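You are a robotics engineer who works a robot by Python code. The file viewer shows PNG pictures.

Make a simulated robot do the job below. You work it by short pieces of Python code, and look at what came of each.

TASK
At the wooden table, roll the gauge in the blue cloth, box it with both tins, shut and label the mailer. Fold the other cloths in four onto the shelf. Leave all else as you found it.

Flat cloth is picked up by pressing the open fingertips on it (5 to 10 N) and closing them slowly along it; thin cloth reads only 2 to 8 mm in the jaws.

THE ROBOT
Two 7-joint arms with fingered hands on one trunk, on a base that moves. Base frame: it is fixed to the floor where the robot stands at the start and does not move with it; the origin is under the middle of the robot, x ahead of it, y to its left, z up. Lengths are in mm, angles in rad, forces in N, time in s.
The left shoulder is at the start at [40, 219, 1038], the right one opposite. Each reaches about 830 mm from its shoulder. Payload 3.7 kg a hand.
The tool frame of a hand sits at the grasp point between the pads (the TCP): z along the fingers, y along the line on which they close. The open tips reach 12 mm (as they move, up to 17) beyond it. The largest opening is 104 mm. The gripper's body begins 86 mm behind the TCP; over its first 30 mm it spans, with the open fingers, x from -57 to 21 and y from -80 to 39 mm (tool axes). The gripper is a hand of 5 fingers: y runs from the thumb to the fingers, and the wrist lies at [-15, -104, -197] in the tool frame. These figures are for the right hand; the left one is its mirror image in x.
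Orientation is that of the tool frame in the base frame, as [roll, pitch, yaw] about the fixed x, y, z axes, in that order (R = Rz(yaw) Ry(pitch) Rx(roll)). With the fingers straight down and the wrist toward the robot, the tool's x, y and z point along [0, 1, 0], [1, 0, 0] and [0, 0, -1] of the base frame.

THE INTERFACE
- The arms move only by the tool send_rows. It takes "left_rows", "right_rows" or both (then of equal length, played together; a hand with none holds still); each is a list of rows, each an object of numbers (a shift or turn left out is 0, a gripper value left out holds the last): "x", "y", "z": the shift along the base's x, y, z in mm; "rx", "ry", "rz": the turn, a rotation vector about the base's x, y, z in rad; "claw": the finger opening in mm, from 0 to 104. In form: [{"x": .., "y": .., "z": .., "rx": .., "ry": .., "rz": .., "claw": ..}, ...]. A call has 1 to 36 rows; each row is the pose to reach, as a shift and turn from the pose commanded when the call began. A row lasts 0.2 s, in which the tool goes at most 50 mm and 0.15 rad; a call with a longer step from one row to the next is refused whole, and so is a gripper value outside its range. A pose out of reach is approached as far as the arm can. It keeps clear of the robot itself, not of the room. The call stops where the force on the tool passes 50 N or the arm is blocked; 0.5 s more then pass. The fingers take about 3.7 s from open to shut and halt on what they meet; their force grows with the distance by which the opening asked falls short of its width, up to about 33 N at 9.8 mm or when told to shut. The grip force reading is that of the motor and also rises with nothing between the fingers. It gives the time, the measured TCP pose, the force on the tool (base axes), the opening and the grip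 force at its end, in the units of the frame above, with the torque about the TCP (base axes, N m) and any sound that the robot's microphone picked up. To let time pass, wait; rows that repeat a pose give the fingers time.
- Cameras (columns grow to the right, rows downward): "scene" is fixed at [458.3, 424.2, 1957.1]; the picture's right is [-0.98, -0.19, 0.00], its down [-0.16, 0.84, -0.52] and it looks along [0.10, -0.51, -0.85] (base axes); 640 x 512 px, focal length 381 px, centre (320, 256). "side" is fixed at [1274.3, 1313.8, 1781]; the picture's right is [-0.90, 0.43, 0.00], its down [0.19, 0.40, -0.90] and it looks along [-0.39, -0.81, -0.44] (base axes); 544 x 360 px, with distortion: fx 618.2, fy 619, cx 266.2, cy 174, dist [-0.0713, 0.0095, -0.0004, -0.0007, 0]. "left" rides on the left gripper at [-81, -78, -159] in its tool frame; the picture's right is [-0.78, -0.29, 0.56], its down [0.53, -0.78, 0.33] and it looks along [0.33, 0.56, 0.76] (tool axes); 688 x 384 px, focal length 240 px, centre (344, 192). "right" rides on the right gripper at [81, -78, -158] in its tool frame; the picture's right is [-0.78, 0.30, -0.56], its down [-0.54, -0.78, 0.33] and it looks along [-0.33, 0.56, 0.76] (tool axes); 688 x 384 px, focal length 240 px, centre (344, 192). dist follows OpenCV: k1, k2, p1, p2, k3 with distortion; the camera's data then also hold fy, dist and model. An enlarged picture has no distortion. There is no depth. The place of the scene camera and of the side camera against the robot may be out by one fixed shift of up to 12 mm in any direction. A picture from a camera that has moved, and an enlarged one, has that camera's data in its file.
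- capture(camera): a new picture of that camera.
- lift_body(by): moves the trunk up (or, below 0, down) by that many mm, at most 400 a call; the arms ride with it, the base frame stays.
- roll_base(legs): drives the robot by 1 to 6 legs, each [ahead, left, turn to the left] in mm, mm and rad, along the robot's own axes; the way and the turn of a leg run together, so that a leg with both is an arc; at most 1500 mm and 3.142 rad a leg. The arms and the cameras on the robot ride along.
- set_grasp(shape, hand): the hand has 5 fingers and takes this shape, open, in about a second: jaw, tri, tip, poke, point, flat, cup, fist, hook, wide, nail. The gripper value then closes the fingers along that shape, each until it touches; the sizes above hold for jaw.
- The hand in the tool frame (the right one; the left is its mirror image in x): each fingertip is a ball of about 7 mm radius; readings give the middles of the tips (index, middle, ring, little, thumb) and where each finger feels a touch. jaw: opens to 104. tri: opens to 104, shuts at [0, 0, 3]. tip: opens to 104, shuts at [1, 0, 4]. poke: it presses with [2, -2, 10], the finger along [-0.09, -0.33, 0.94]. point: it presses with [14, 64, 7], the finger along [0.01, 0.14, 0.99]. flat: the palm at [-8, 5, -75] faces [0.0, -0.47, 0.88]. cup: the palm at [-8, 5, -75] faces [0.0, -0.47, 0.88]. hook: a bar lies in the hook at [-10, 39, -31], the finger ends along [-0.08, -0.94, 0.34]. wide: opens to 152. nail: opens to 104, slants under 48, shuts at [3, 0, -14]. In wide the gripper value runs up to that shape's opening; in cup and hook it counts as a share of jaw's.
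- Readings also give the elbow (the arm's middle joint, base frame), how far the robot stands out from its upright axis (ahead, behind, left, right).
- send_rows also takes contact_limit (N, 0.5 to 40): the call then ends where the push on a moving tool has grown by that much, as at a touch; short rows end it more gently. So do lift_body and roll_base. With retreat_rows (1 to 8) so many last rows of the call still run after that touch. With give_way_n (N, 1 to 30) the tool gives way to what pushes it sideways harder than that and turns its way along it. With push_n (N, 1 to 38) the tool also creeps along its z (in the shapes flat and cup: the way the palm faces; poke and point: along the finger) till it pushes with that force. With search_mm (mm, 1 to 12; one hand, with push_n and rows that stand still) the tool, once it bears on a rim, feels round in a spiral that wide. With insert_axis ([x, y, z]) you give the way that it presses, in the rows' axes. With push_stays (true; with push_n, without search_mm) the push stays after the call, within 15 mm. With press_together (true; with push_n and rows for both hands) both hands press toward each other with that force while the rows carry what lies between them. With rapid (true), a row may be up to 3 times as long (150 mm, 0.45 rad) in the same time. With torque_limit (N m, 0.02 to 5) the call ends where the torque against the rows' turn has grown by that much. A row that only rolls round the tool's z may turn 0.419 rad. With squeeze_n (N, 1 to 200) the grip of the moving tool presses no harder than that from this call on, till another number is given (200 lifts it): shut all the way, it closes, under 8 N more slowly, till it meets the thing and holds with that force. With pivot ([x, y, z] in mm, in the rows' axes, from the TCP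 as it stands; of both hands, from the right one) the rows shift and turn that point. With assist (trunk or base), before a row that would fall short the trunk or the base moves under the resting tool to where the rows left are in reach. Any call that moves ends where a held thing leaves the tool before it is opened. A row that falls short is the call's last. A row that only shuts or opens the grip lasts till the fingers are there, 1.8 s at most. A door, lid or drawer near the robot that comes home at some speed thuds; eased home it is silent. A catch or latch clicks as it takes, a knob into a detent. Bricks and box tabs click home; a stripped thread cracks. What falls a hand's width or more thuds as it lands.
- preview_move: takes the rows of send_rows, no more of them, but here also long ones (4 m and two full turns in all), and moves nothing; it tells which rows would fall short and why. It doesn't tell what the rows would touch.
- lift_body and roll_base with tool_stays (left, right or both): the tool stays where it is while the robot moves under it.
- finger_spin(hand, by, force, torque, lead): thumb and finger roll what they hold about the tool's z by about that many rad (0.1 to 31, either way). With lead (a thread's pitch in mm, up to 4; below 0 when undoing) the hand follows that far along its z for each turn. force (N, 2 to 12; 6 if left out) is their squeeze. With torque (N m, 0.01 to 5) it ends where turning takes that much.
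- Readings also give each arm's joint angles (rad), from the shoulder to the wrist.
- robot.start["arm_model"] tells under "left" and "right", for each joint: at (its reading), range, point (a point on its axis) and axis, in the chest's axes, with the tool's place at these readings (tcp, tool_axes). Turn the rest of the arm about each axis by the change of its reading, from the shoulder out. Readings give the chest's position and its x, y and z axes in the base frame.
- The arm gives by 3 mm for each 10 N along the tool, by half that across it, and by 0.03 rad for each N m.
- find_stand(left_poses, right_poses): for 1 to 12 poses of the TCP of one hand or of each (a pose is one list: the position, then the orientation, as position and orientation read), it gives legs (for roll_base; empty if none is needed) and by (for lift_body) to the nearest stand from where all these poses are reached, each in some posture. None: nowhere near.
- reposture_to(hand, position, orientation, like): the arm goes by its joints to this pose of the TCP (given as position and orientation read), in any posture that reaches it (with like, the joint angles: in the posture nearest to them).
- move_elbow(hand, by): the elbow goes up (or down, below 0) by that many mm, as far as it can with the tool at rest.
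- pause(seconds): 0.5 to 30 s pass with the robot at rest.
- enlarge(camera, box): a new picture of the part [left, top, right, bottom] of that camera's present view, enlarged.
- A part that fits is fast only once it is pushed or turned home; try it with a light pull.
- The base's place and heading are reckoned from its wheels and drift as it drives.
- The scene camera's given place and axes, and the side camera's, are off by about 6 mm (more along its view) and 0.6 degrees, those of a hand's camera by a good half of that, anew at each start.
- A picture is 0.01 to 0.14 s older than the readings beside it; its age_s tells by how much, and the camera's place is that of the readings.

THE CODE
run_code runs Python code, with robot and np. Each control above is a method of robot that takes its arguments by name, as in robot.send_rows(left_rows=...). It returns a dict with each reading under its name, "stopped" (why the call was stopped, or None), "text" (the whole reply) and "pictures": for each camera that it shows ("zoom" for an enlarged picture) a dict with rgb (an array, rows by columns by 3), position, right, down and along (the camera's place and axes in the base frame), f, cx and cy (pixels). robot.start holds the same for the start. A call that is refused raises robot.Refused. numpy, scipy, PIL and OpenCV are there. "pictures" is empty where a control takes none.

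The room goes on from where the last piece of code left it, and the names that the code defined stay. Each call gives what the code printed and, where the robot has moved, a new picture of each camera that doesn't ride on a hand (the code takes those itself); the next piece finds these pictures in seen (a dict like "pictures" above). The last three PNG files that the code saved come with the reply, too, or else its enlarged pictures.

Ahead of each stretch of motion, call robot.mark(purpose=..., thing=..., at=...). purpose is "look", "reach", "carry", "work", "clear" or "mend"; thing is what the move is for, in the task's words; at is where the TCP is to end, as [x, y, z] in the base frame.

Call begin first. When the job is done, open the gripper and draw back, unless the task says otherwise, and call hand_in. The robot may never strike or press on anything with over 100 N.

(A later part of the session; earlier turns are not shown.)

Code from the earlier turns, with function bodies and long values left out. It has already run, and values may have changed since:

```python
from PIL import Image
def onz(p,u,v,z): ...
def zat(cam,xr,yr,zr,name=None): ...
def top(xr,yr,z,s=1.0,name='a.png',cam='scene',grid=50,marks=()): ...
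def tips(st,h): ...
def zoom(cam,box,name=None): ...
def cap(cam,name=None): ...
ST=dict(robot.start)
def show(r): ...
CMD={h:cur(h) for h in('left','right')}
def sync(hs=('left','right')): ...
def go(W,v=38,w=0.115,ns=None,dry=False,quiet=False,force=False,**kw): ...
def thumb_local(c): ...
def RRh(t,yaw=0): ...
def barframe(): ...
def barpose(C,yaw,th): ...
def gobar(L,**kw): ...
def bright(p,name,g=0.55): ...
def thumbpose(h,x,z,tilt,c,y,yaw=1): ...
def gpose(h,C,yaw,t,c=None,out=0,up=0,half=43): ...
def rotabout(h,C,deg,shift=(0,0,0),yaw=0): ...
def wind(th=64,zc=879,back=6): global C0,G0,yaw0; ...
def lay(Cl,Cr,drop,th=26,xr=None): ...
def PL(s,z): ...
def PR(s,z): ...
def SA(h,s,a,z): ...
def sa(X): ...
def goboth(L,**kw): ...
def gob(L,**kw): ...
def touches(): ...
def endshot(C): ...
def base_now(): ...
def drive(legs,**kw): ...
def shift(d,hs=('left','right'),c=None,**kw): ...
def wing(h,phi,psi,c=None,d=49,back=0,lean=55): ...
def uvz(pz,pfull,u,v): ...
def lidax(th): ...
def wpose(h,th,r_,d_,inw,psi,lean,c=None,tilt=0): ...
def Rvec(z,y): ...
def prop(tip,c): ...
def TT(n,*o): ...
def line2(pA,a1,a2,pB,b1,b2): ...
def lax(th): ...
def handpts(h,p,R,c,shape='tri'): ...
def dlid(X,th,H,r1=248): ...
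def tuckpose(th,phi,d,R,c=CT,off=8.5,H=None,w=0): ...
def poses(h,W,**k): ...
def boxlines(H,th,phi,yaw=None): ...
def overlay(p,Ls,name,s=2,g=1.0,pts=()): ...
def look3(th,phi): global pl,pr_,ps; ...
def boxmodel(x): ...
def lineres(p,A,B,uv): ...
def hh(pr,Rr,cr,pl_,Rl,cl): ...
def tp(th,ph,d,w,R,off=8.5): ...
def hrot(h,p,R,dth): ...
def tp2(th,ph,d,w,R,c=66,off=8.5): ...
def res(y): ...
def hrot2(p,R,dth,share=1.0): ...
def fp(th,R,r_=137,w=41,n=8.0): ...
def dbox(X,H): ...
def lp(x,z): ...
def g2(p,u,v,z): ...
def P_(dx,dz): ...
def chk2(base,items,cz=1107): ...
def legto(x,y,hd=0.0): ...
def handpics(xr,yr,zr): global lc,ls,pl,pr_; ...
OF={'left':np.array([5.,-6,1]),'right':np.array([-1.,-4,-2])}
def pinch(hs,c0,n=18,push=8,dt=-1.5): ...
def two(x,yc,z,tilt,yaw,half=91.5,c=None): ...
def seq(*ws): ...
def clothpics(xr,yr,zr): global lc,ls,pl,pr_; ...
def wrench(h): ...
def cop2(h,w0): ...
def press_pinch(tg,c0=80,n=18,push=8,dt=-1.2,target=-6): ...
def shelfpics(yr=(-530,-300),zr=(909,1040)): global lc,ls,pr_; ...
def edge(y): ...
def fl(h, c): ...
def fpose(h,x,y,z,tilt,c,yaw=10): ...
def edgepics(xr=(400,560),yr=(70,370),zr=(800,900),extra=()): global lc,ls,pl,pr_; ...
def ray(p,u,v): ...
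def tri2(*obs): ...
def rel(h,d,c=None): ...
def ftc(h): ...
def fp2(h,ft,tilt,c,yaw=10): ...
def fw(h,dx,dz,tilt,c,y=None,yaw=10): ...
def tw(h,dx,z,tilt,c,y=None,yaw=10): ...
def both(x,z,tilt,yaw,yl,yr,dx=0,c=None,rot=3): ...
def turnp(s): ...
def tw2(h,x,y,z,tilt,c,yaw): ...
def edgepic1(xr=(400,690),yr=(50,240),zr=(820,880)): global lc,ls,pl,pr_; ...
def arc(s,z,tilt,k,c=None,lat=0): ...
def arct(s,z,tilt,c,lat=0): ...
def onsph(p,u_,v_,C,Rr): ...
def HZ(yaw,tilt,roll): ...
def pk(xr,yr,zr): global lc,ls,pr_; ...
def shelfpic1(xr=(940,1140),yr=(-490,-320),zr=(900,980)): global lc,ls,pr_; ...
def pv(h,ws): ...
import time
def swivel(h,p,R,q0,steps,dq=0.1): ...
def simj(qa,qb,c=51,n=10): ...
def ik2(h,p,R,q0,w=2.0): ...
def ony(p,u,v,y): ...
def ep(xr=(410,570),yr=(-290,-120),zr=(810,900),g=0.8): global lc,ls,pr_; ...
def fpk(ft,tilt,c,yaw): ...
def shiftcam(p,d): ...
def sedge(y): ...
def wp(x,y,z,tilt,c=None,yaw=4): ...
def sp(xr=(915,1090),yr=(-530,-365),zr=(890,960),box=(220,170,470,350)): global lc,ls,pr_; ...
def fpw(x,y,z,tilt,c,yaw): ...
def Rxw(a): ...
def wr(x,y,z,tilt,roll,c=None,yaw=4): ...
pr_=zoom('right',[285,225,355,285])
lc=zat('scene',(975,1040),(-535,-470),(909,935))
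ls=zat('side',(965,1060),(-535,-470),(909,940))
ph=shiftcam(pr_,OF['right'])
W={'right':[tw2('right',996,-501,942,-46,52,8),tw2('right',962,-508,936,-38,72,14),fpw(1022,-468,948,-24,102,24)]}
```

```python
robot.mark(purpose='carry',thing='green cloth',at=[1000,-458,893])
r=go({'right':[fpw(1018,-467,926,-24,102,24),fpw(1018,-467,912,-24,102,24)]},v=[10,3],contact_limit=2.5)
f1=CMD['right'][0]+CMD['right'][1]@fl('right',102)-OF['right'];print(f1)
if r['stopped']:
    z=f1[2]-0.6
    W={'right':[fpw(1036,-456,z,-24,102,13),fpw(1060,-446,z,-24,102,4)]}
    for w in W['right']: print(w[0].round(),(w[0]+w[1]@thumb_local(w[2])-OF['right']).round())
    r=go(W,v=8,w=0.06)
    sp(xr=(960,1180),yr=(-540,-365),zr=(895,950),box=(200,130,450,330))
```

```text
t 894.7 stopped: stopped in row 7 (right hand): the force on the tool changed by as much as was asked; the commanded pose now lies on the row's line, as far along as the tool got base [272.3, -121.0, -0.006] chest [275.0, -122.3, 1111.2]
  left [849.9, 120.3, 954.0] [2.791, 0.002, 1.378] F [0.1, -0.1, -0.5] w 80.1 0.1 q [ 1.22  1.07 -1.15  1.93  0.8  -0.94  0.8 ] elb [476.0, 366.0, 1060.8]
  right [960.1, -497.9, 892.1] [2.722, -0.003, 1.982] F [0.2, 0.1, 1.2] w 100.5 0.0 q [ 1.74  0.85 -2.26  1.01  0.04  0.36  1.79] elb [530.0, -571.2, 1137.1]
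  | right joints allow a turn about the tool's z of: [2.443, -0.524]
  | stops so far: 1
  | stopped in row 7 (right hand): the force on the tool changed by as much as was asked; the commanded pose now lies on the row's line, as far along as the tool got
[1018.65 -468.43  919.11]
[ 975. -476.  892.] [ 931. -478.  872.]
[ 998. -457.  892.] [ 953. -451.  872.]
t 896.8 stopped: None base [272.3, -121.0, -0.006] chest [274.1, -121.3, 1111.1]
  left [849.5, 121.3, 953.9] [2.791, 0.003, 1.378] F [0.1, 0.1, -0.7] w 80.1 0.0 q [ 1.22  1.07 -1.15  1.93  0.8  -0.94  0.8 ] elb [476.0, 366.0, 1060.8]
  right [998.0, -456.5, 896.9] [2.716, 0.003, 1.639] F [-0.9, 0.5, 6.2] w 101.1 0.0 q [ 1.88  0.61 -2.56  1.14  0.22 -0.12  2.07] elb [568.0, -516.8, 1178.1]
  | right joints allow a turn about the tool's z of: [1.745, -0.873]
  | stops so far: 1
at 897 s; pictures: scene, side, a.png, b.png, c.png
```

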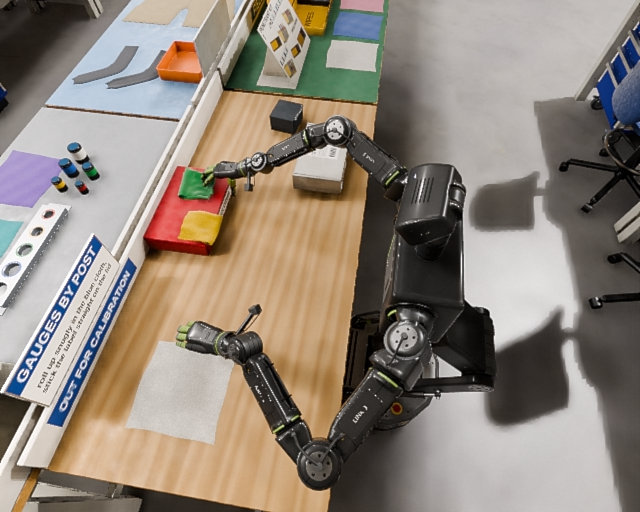

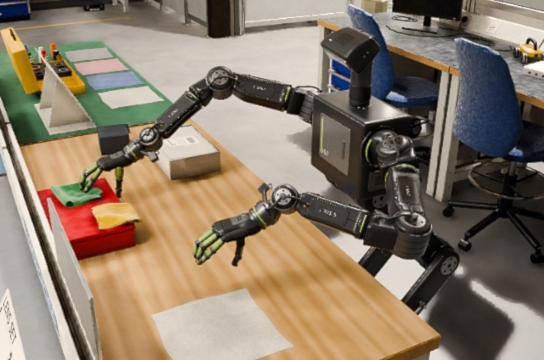

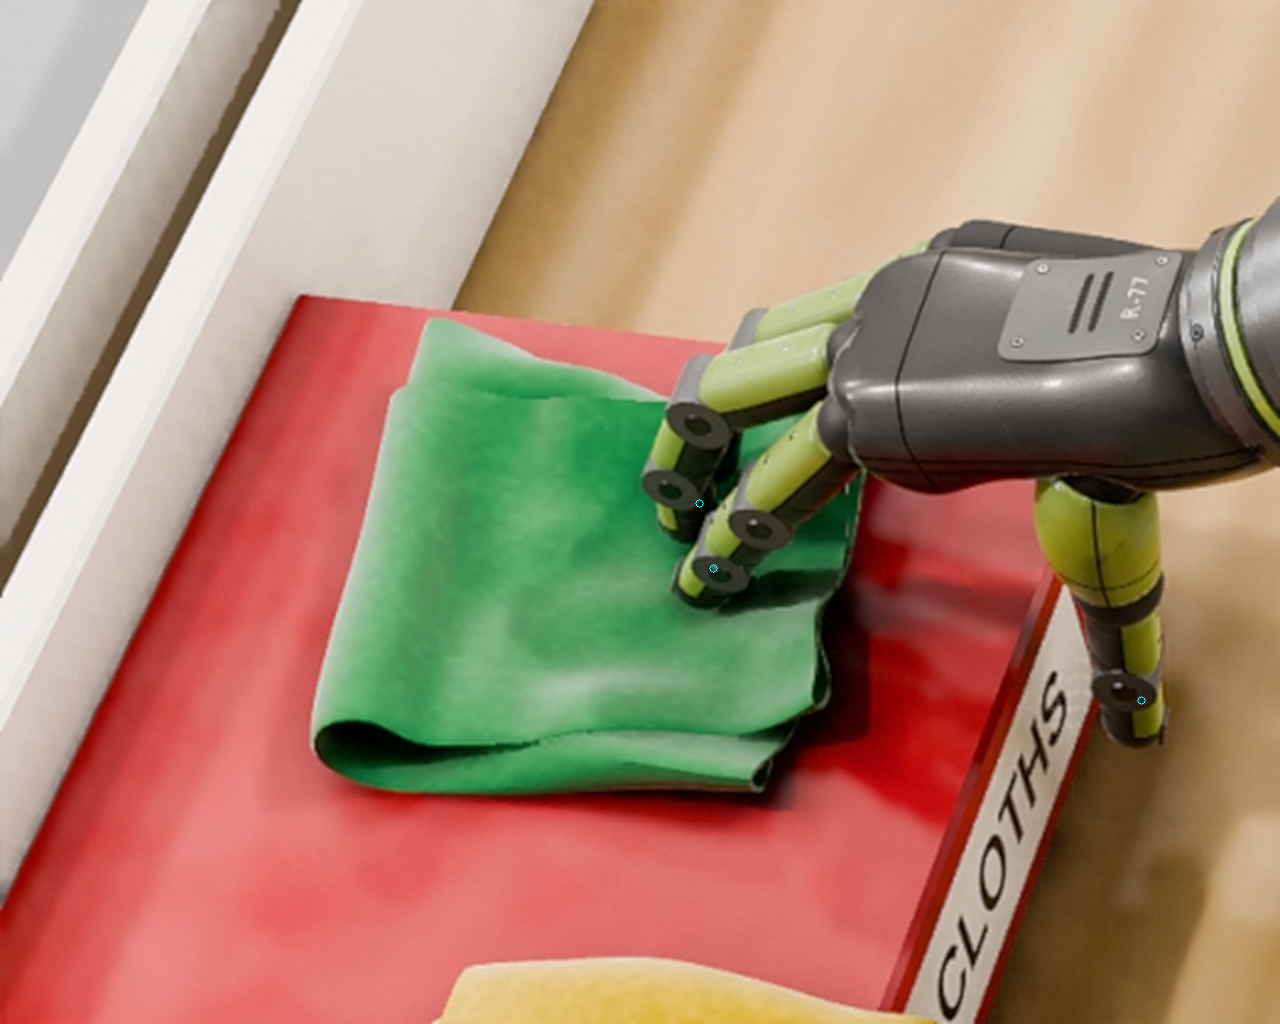

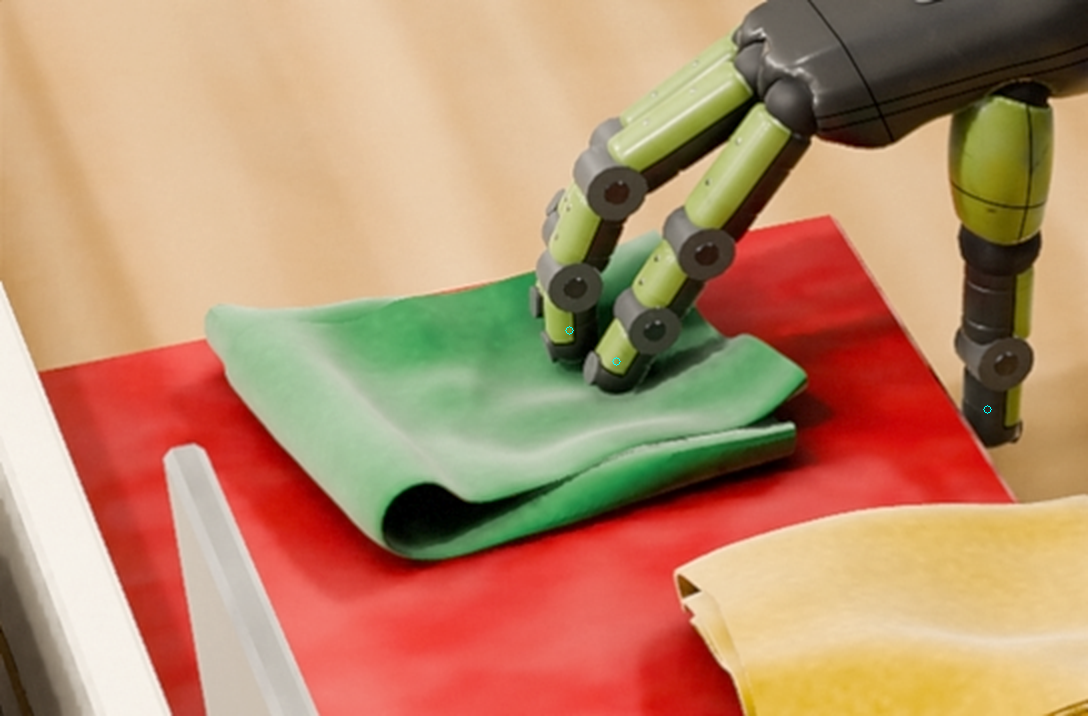

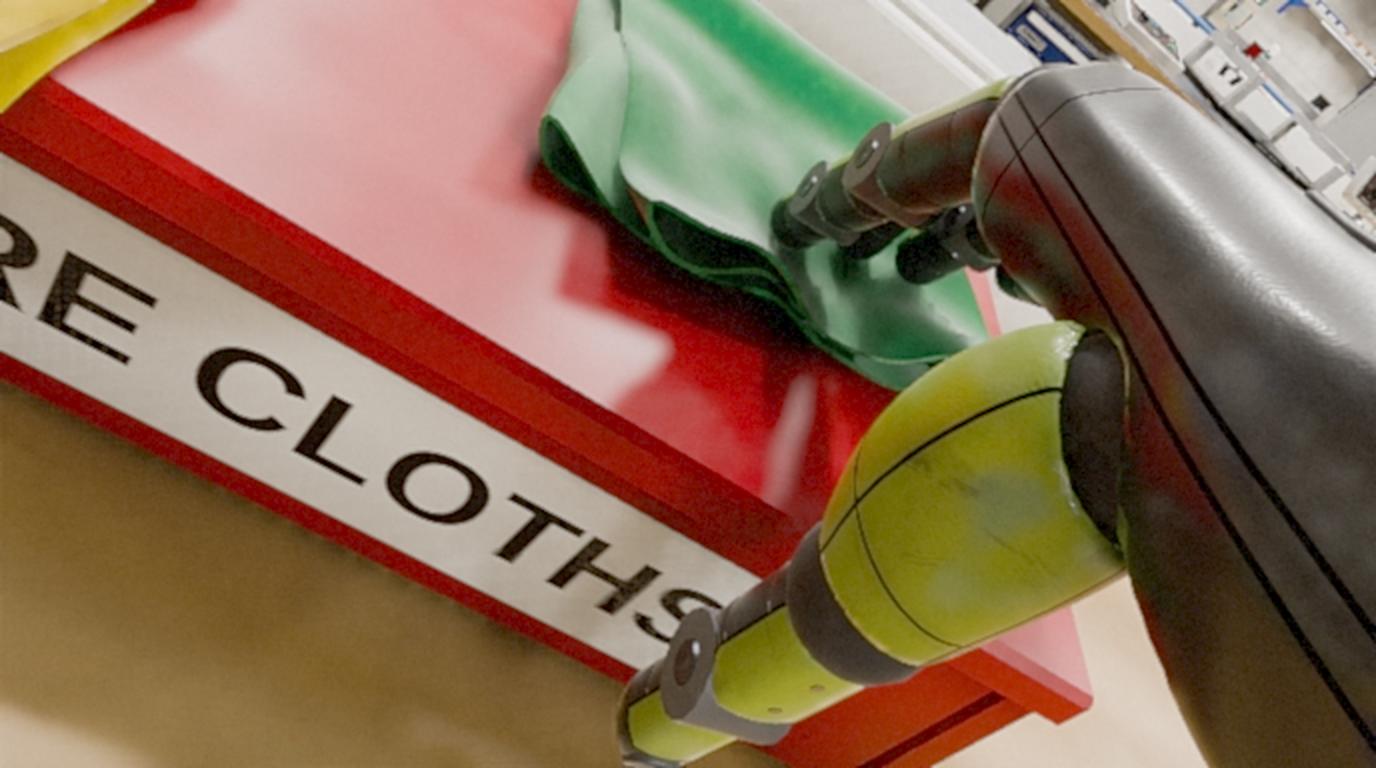

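```python
for nm,a,b in[('fold R',(428,322),(207,315)),('fold L',(313,745),(383,517)),('bottom L',(760,790),(795,452)),('top L',(815,708),(806,385))]:
    X,e=tri2((lc,*a),(ls,*b));print(nm,X.round(),e)
lc=zat('scene',(935,1075),(-325,-180),(905,935));overlay(lc,[],'a.png',g=0.9)
ls=zat('side',(935,1075),(-325,-180),(905,935));overlay(ls,[],'b.png',g=0.9)
pr_=zoom('right',[0,20,260,190]);overlay(pr_,[],'c.png',g=1.0)
```

```text
fold R [1149. -498.  927.] [0.0, 0.0]
fold L [1124. -359.  927.] [0.5, 0.5]
bottom L [1019. -374.  915.] [0.3, 0.3]
top L [1010. -396.  923.] [0.2, 0.2]
at 897 s; pictures: a.png, b.png, c.png
```

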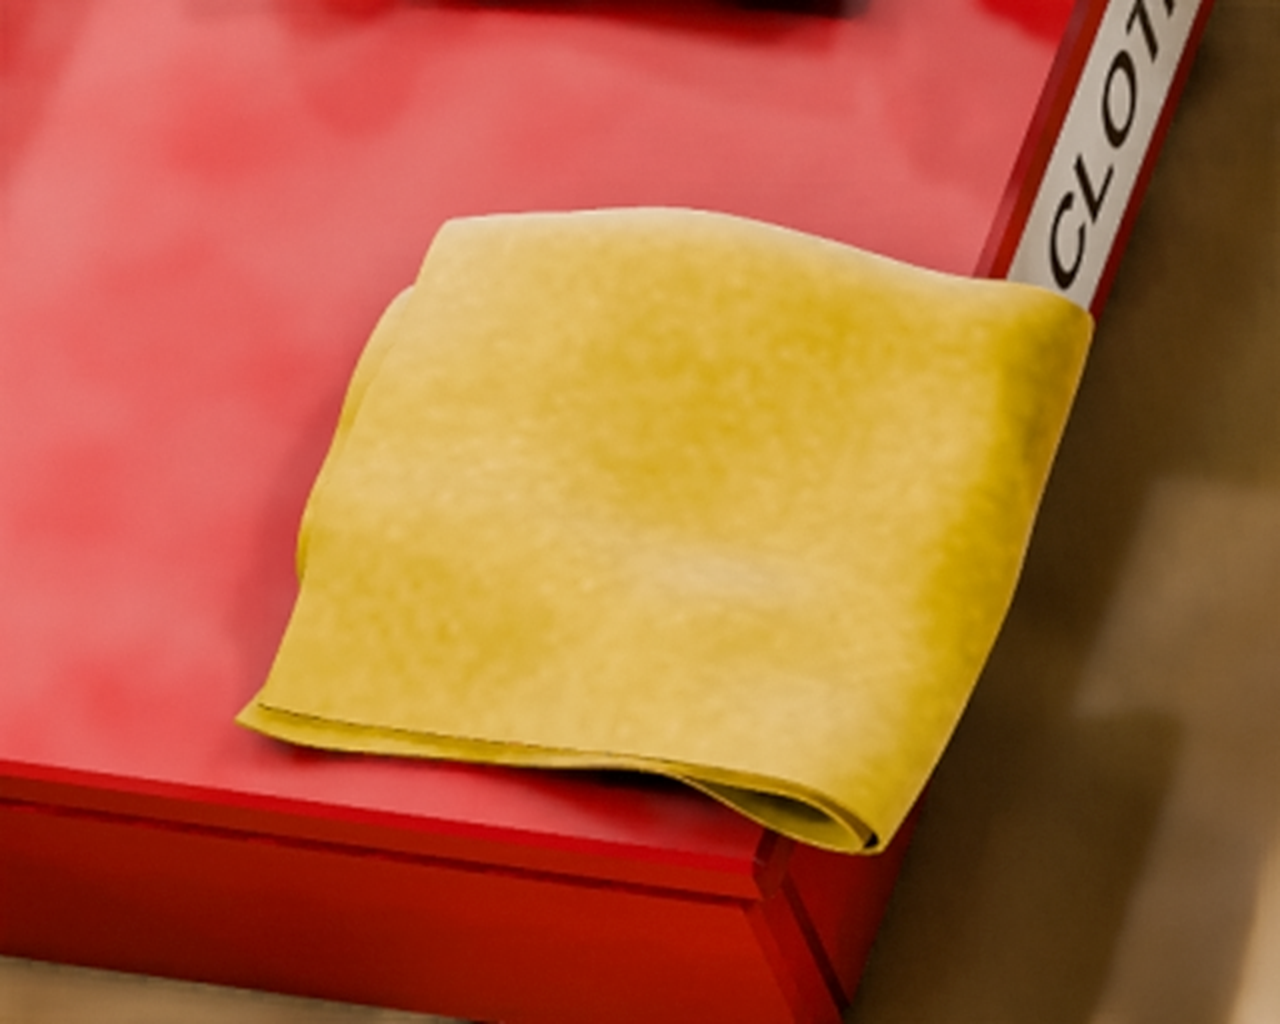

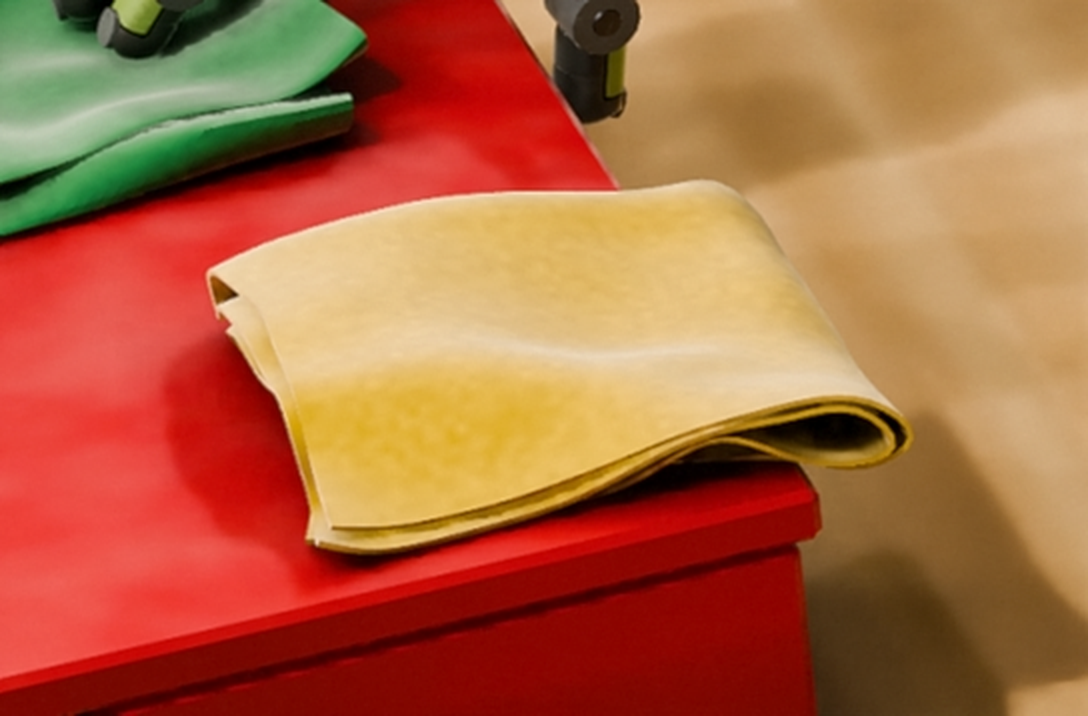

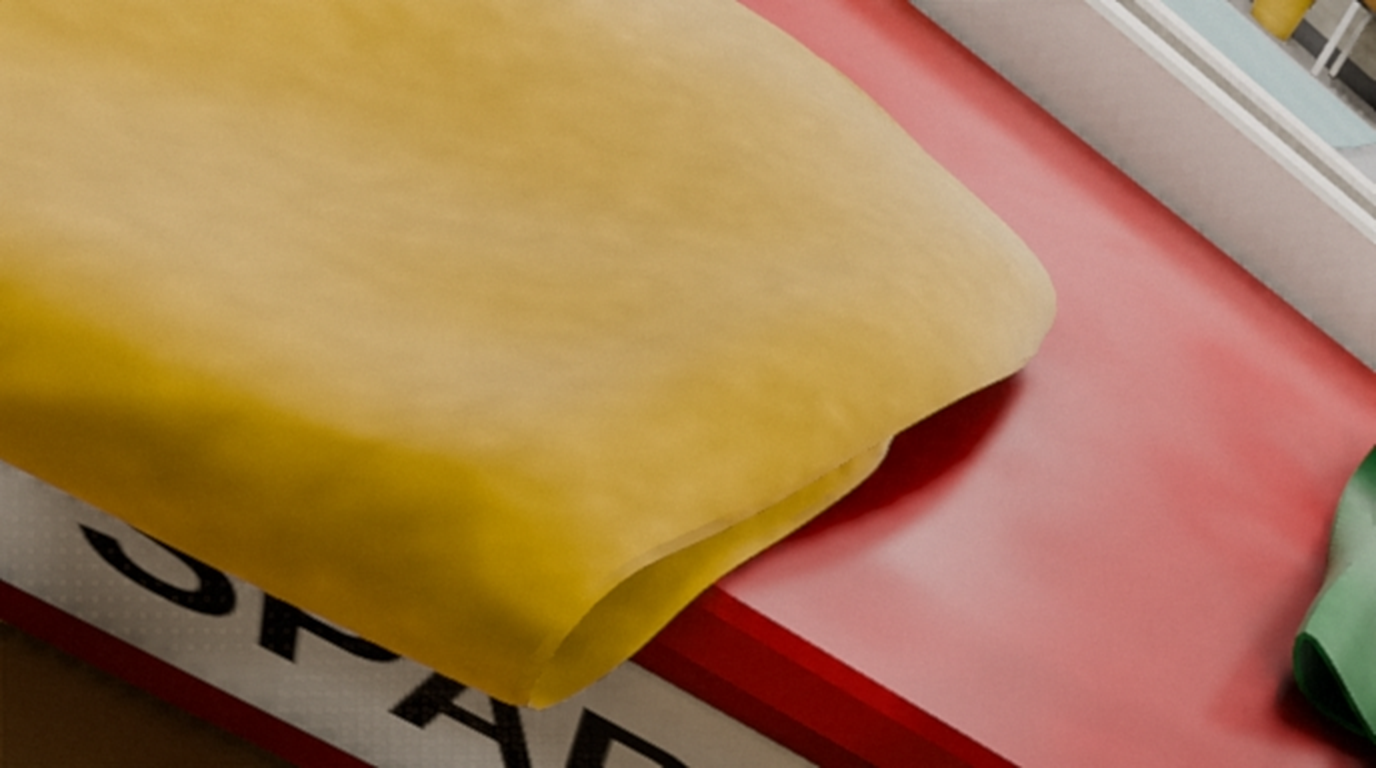

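```python
sync(['right'])
robot.mark(purpose='reach',thing='yellow cloth',at=[924,-262,893])
r=go({'right':[fpw(1054,-446,944,-24,102,4),fpw(1015,-385,956,-24,102,4),fpw(986,-262,950,-24,102,3),fpw(986,-249,934,-24,102,2)]},v=[16,30,36,14])
r=go({'right':[fpw(986,-249,912,-24,102,2)]},v=3,contact_limit=2.5)
f1=CMD['right'][0]+CMD['right'][1]@fl('right',102)-OF['right'];print(f1)
sp(xr=(930,1140),yr=(-340,-170),zr=(895,950),box=(200,130,450,330))
```

```text
t 900.1 stopped: None base [272.3, -121.0, -0.006] chest [275.4, -121.3, 1111.6]
  left [850.0, 121.4, 953.6] [2.791, 0.003, 1.378] F [0.2, -0.2, -0.6] w 80.1 0.0 q [ 1.22  1.08 -1.15  1.93  0.79 -0.94  0.8 ] elb [476.0, 366.0, 1060.8]
  right [924.2, -259.0, 901.4] [2.733, 0.002, 1.612] F [-0.3, 0.9, 0.1] w 103.0 0.1 q [ 1.75  0.56 -2.05  1.63  0.49 -0.86  1.66] elb [584.1, -498.9, 1151.9]
  | right joints allow a turn about the tool's z of: [2.269, -0.873]
  | stops so far: 1
t 901.6 stopped: stopped in row 5 (right hand): the force on the tool changed by as much as was asked; the commanded pose now lies on the row's line, as far along as the tool got base [272.3, -121.0, -0.006] chest [275.3, -121.3, 1111.6]
  left [850.4, 121.0, 953.5] [2.791, 0.003, 1.378] F [0.1, -0.2, -0.7] w 80.1 0.0 q [ 1.22  1.07 -1.15  1.93  0.79 -0.94  0.8 ] elb [476.0, 366.0, 1060.8]
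  right [924.3, -259.7, 894.1] [2.73, 0.001, 1.61] F [-0.1, 0.3, 1.2] w 102.8 0.0 q [ 1.73  0.57 -2.05  1.63  0.46 -0.86  1.67] elb [585.1, -499.0, 1146.0]
  | right joints allow a turn about the tool's z of: [2.269, -0.873]
  | stops so far: 1
  | stopped in row 5 (right hand): the force on the tool changed by as much as was asked; the commanded pose now lies on the row's line, as far along as the tool got
[ 986.59 -250.03  920.68]
at 902 s; pictures: scene, side, a.png, b.png, c.png
```

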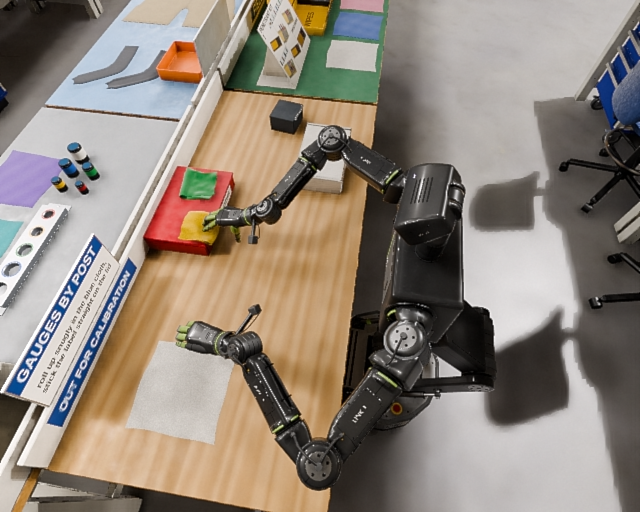

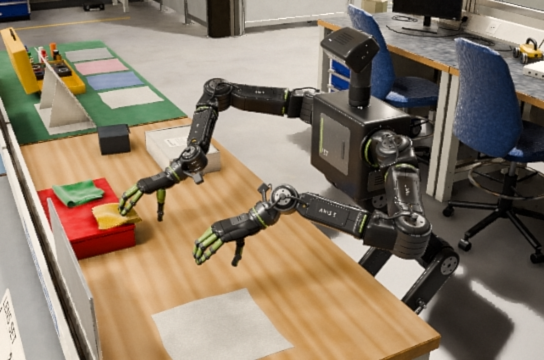

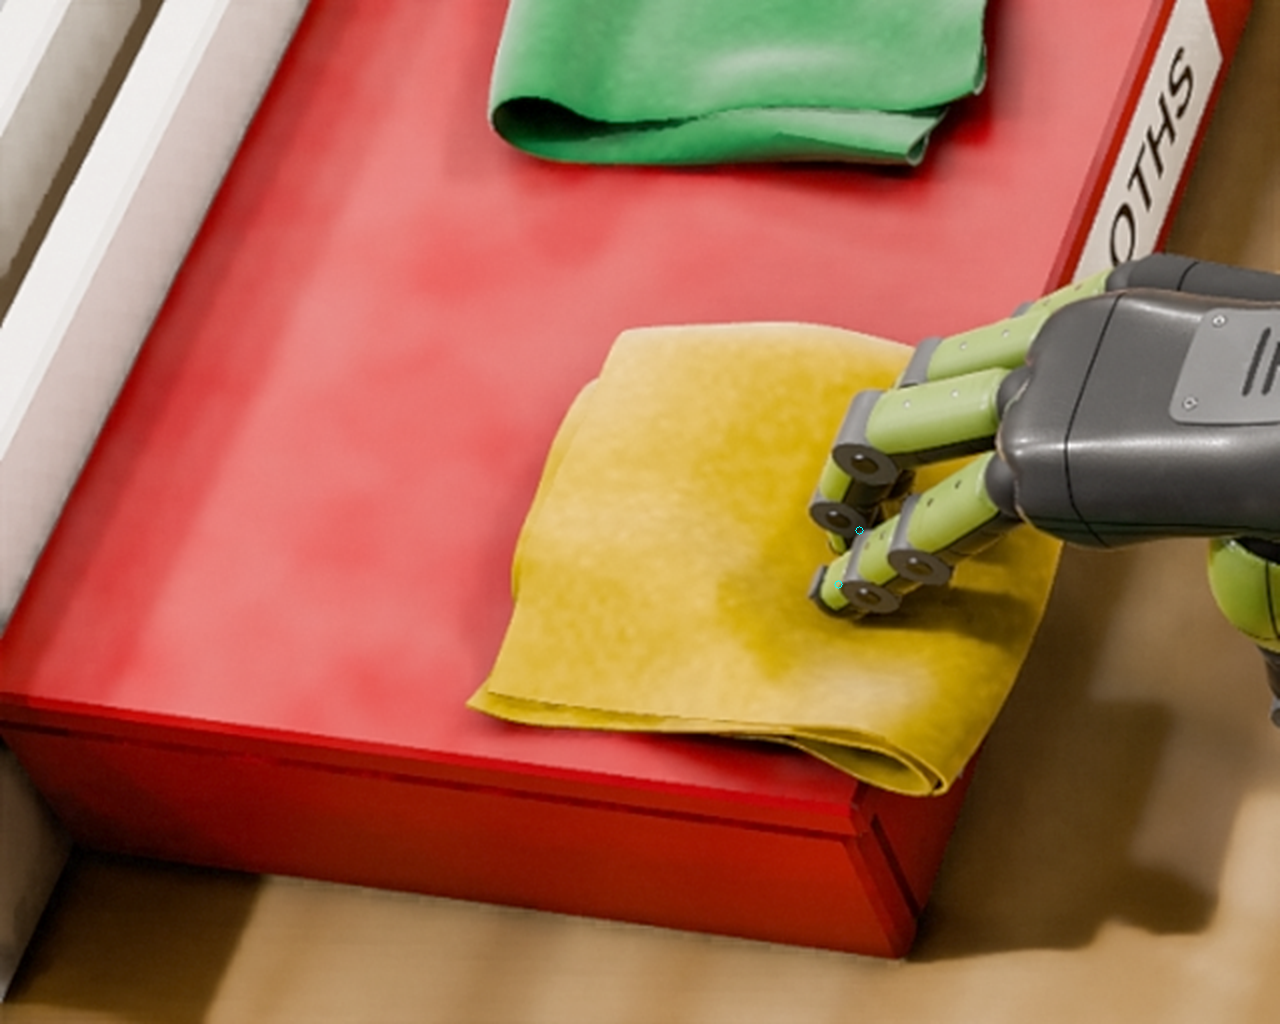

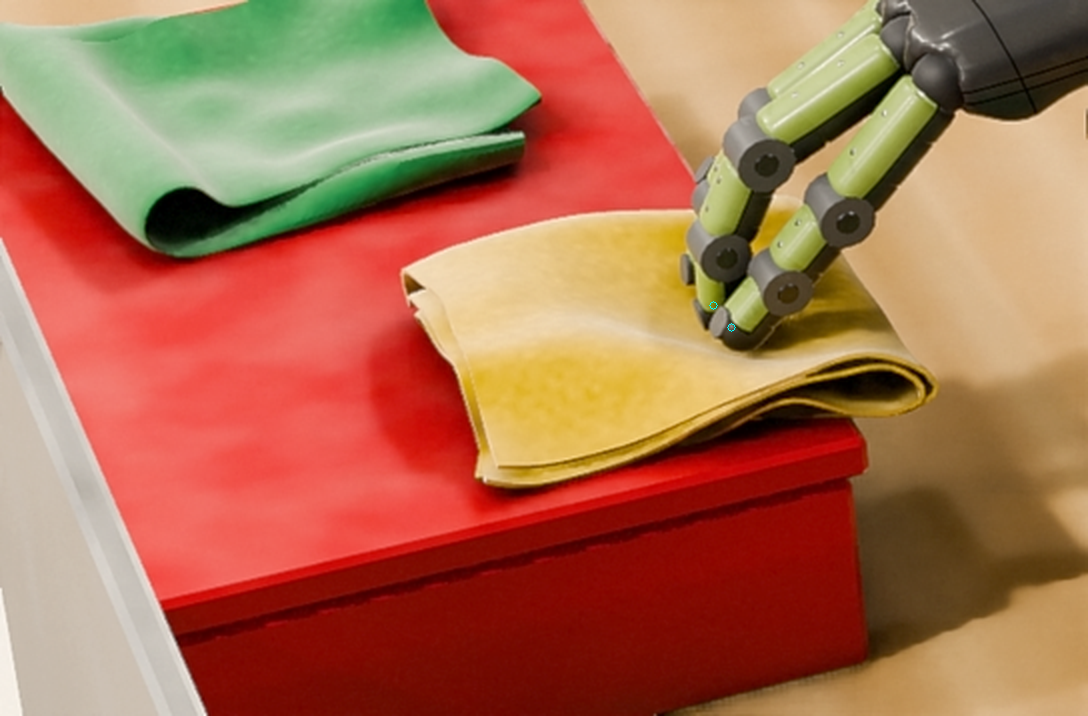

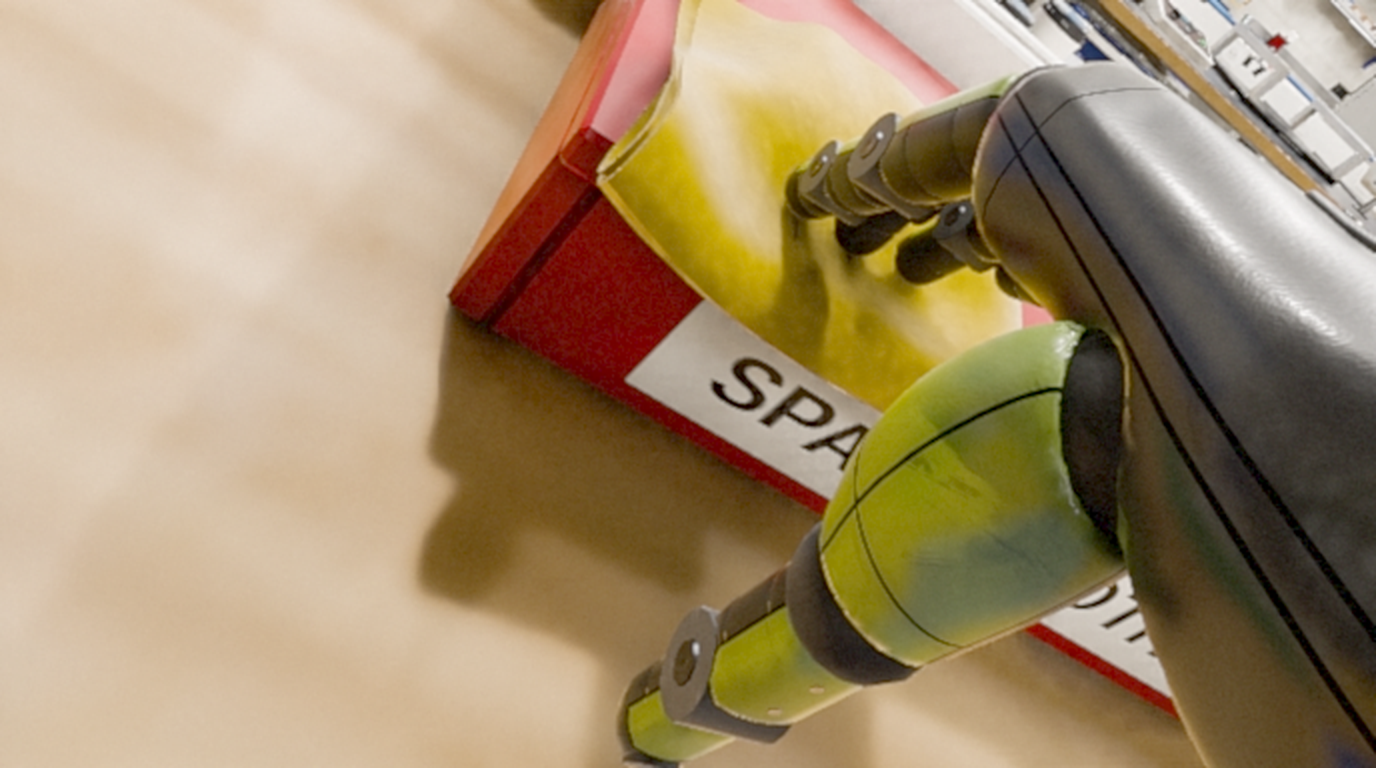

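```python
robot.mark(purpose='carry',thing='yellow cloth',at=[996,-257,894])
r=go({'right':[rel('right',[72,2.5,-0.3])]},v=10)
sp(xr=(950,1190),yr=(-340,-170),zr=(895,950),box=(200,100,450,300))
```

```text
t 903.7 stopped: None base [272.3, -121.0, -0.006] chest [275.0, -121.0, 1111.4]
  left [850.1, 121.4, 953.7] [2.791, 0.003, 1.378] F [0.2, -0.1, -0.7] w 80.1 0.1 q [ 1.22  1.08 -1.15  1.93  0.79 -0.94  0.8 ] elb [476.0, 366.0, 1060.8]
  right [996.1, -256.3, 894.6] [2.726, 0.003, 1.613] F [-1.0, 0.6, 2.7] w 100.0 0.0 q [ 1.68  0.41 -2.05  1.25  0.6  -0.66  1.53] elb [606.9, -454.1, 1136.0]
  | right joints allow a turn about the tool's z of: [1.396, -0.524]
  | stops so far: 1
at 904 s; pictures: scene, side, a.png, b.png, c.png
```

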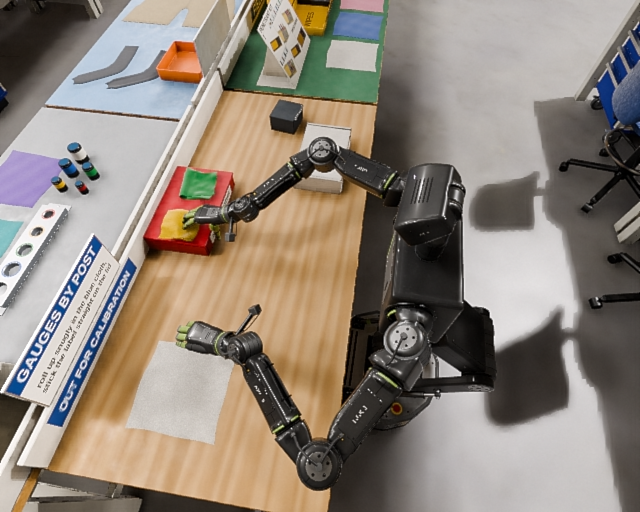

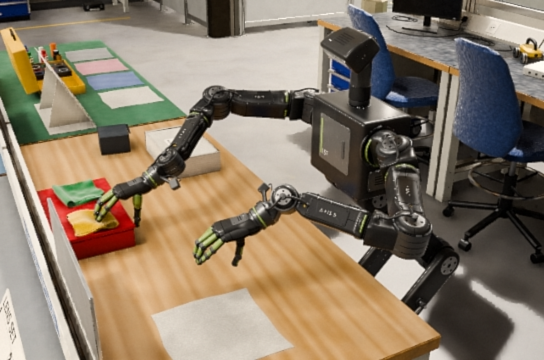

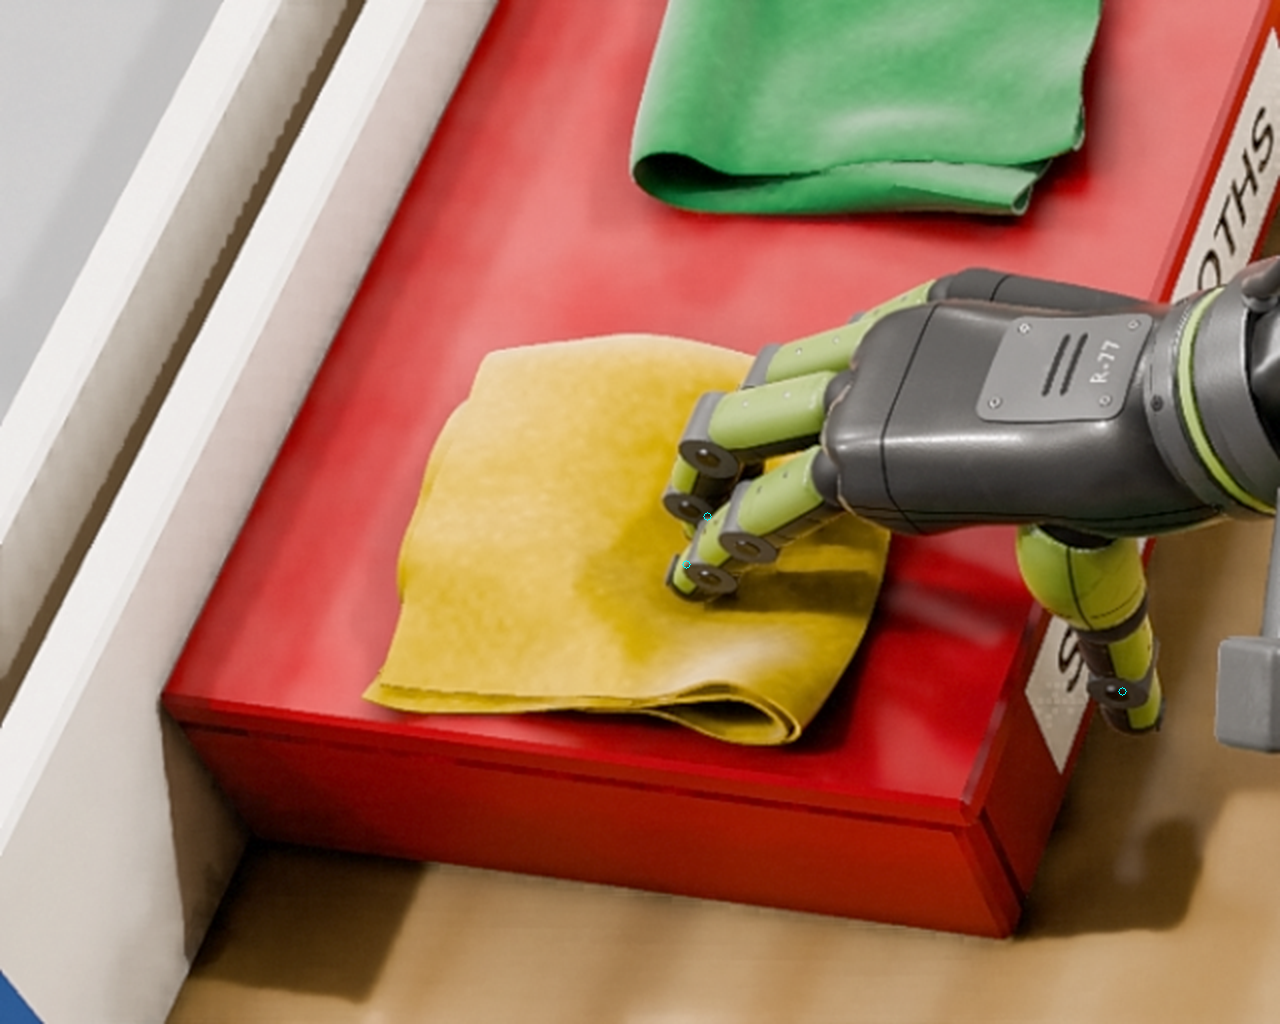

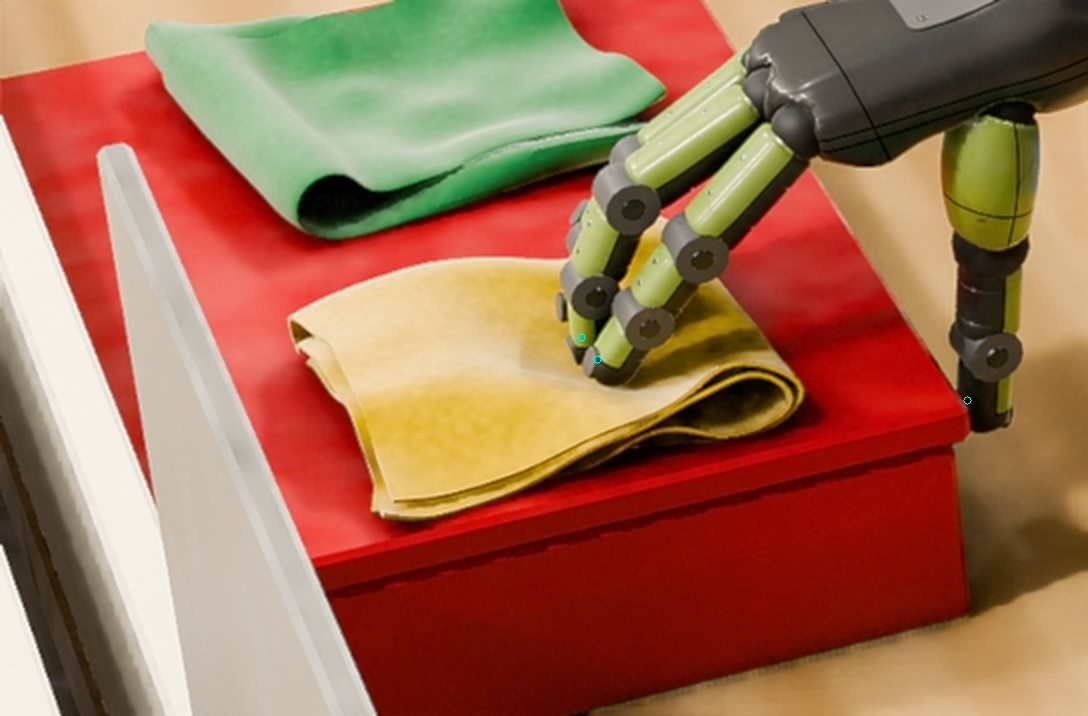

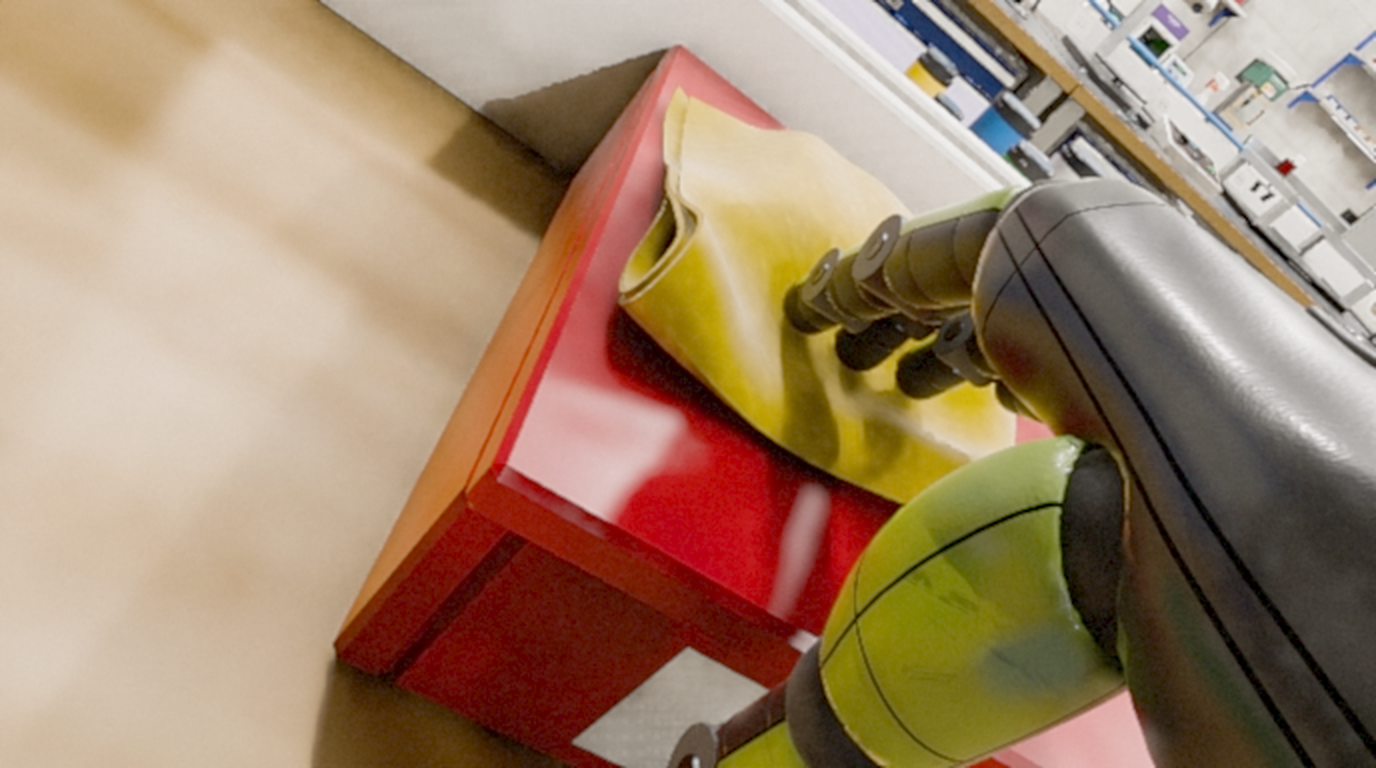

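```python
s=cap('scene');Image.fromarray(s['rgb']).resize((1280,1024),Image.LANCZOS).save('a.png')
s2=cap('side');Image.fromarray(s2['rgb']).resize((1088,720),Image.LANCZOS).save('b.png')
top((400,1250),(-600,500),840,0.9,'c.png')
show(ST) if False else print(ST['text'] if 'text' in ST else ST)
```

```text
time_s: 903.7
left_position: [850.1, 121.4, 953.7]
left_orientation: [2.791, 0.003, 1.378]
left_contact_force: [0.2, -0.1, -0.7]
left_ft_torque: [0.0, -0.05, -0.01]
left_gripper_width: 80.1
left_gripper_force: 0.1
left_shape: jaw
left_fingertips: [[-6.6, 47.1, 3.8], [11.2, 46.7, 4.2], [28.5, 48.1, 0.0], [42.8, 47.9, -14.9], [0.5, -48.1, 3.1]]
left_joint angles: [1.215, 1.075, -1.148, 1.932, 0.794, -0.942, 0.801]
left_elbow: [476.0, 366.0, 1060.8]
right_position: [996.1, -256.3, 894.6]
right_orientation: [2.726, 0.003, 1.613]
right_contact_force: [-1.0, 0.6, 2.7]
right_ft_torque: [-0.13, -0.27, -0.09]
right_gripper_width: 100.0
right_gripper_force: 0.0
right_shape: jaw
right_fingertips: [[6.1, 58.0, 3.4], [-10.9, 57.9, 4.8], [-27.9, 58.6, 0.4], [-43.6, 57.3, -19.5], [-0.5, -58.3, 2.1]]
right_joint angles: [1.684, 0.412, -2.049, 1.251, 0.604, -0.663, 1.531]
right_elbow: [606.9, -454.1, 1136.0]
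right joints allow a turn about the tool's z of: [1.396, -0.524]
trunk travel left (down, up): [-349.0, 122.0]
robot x, y, heading: [272.3, -121.0, -0.006]
stands out: [790.0, 370.0, 560.0, 410.0]
chest position: [275.0, -121.0, 1111.4]
chest axes: [[1.0, -0.0075, -0.002], [0.0075, 1.0, -0.0009], [0.002, 0.0009, 1.0]]
stops so far: 1
at 904 s; pictures: a.png, b.png, c.png
```

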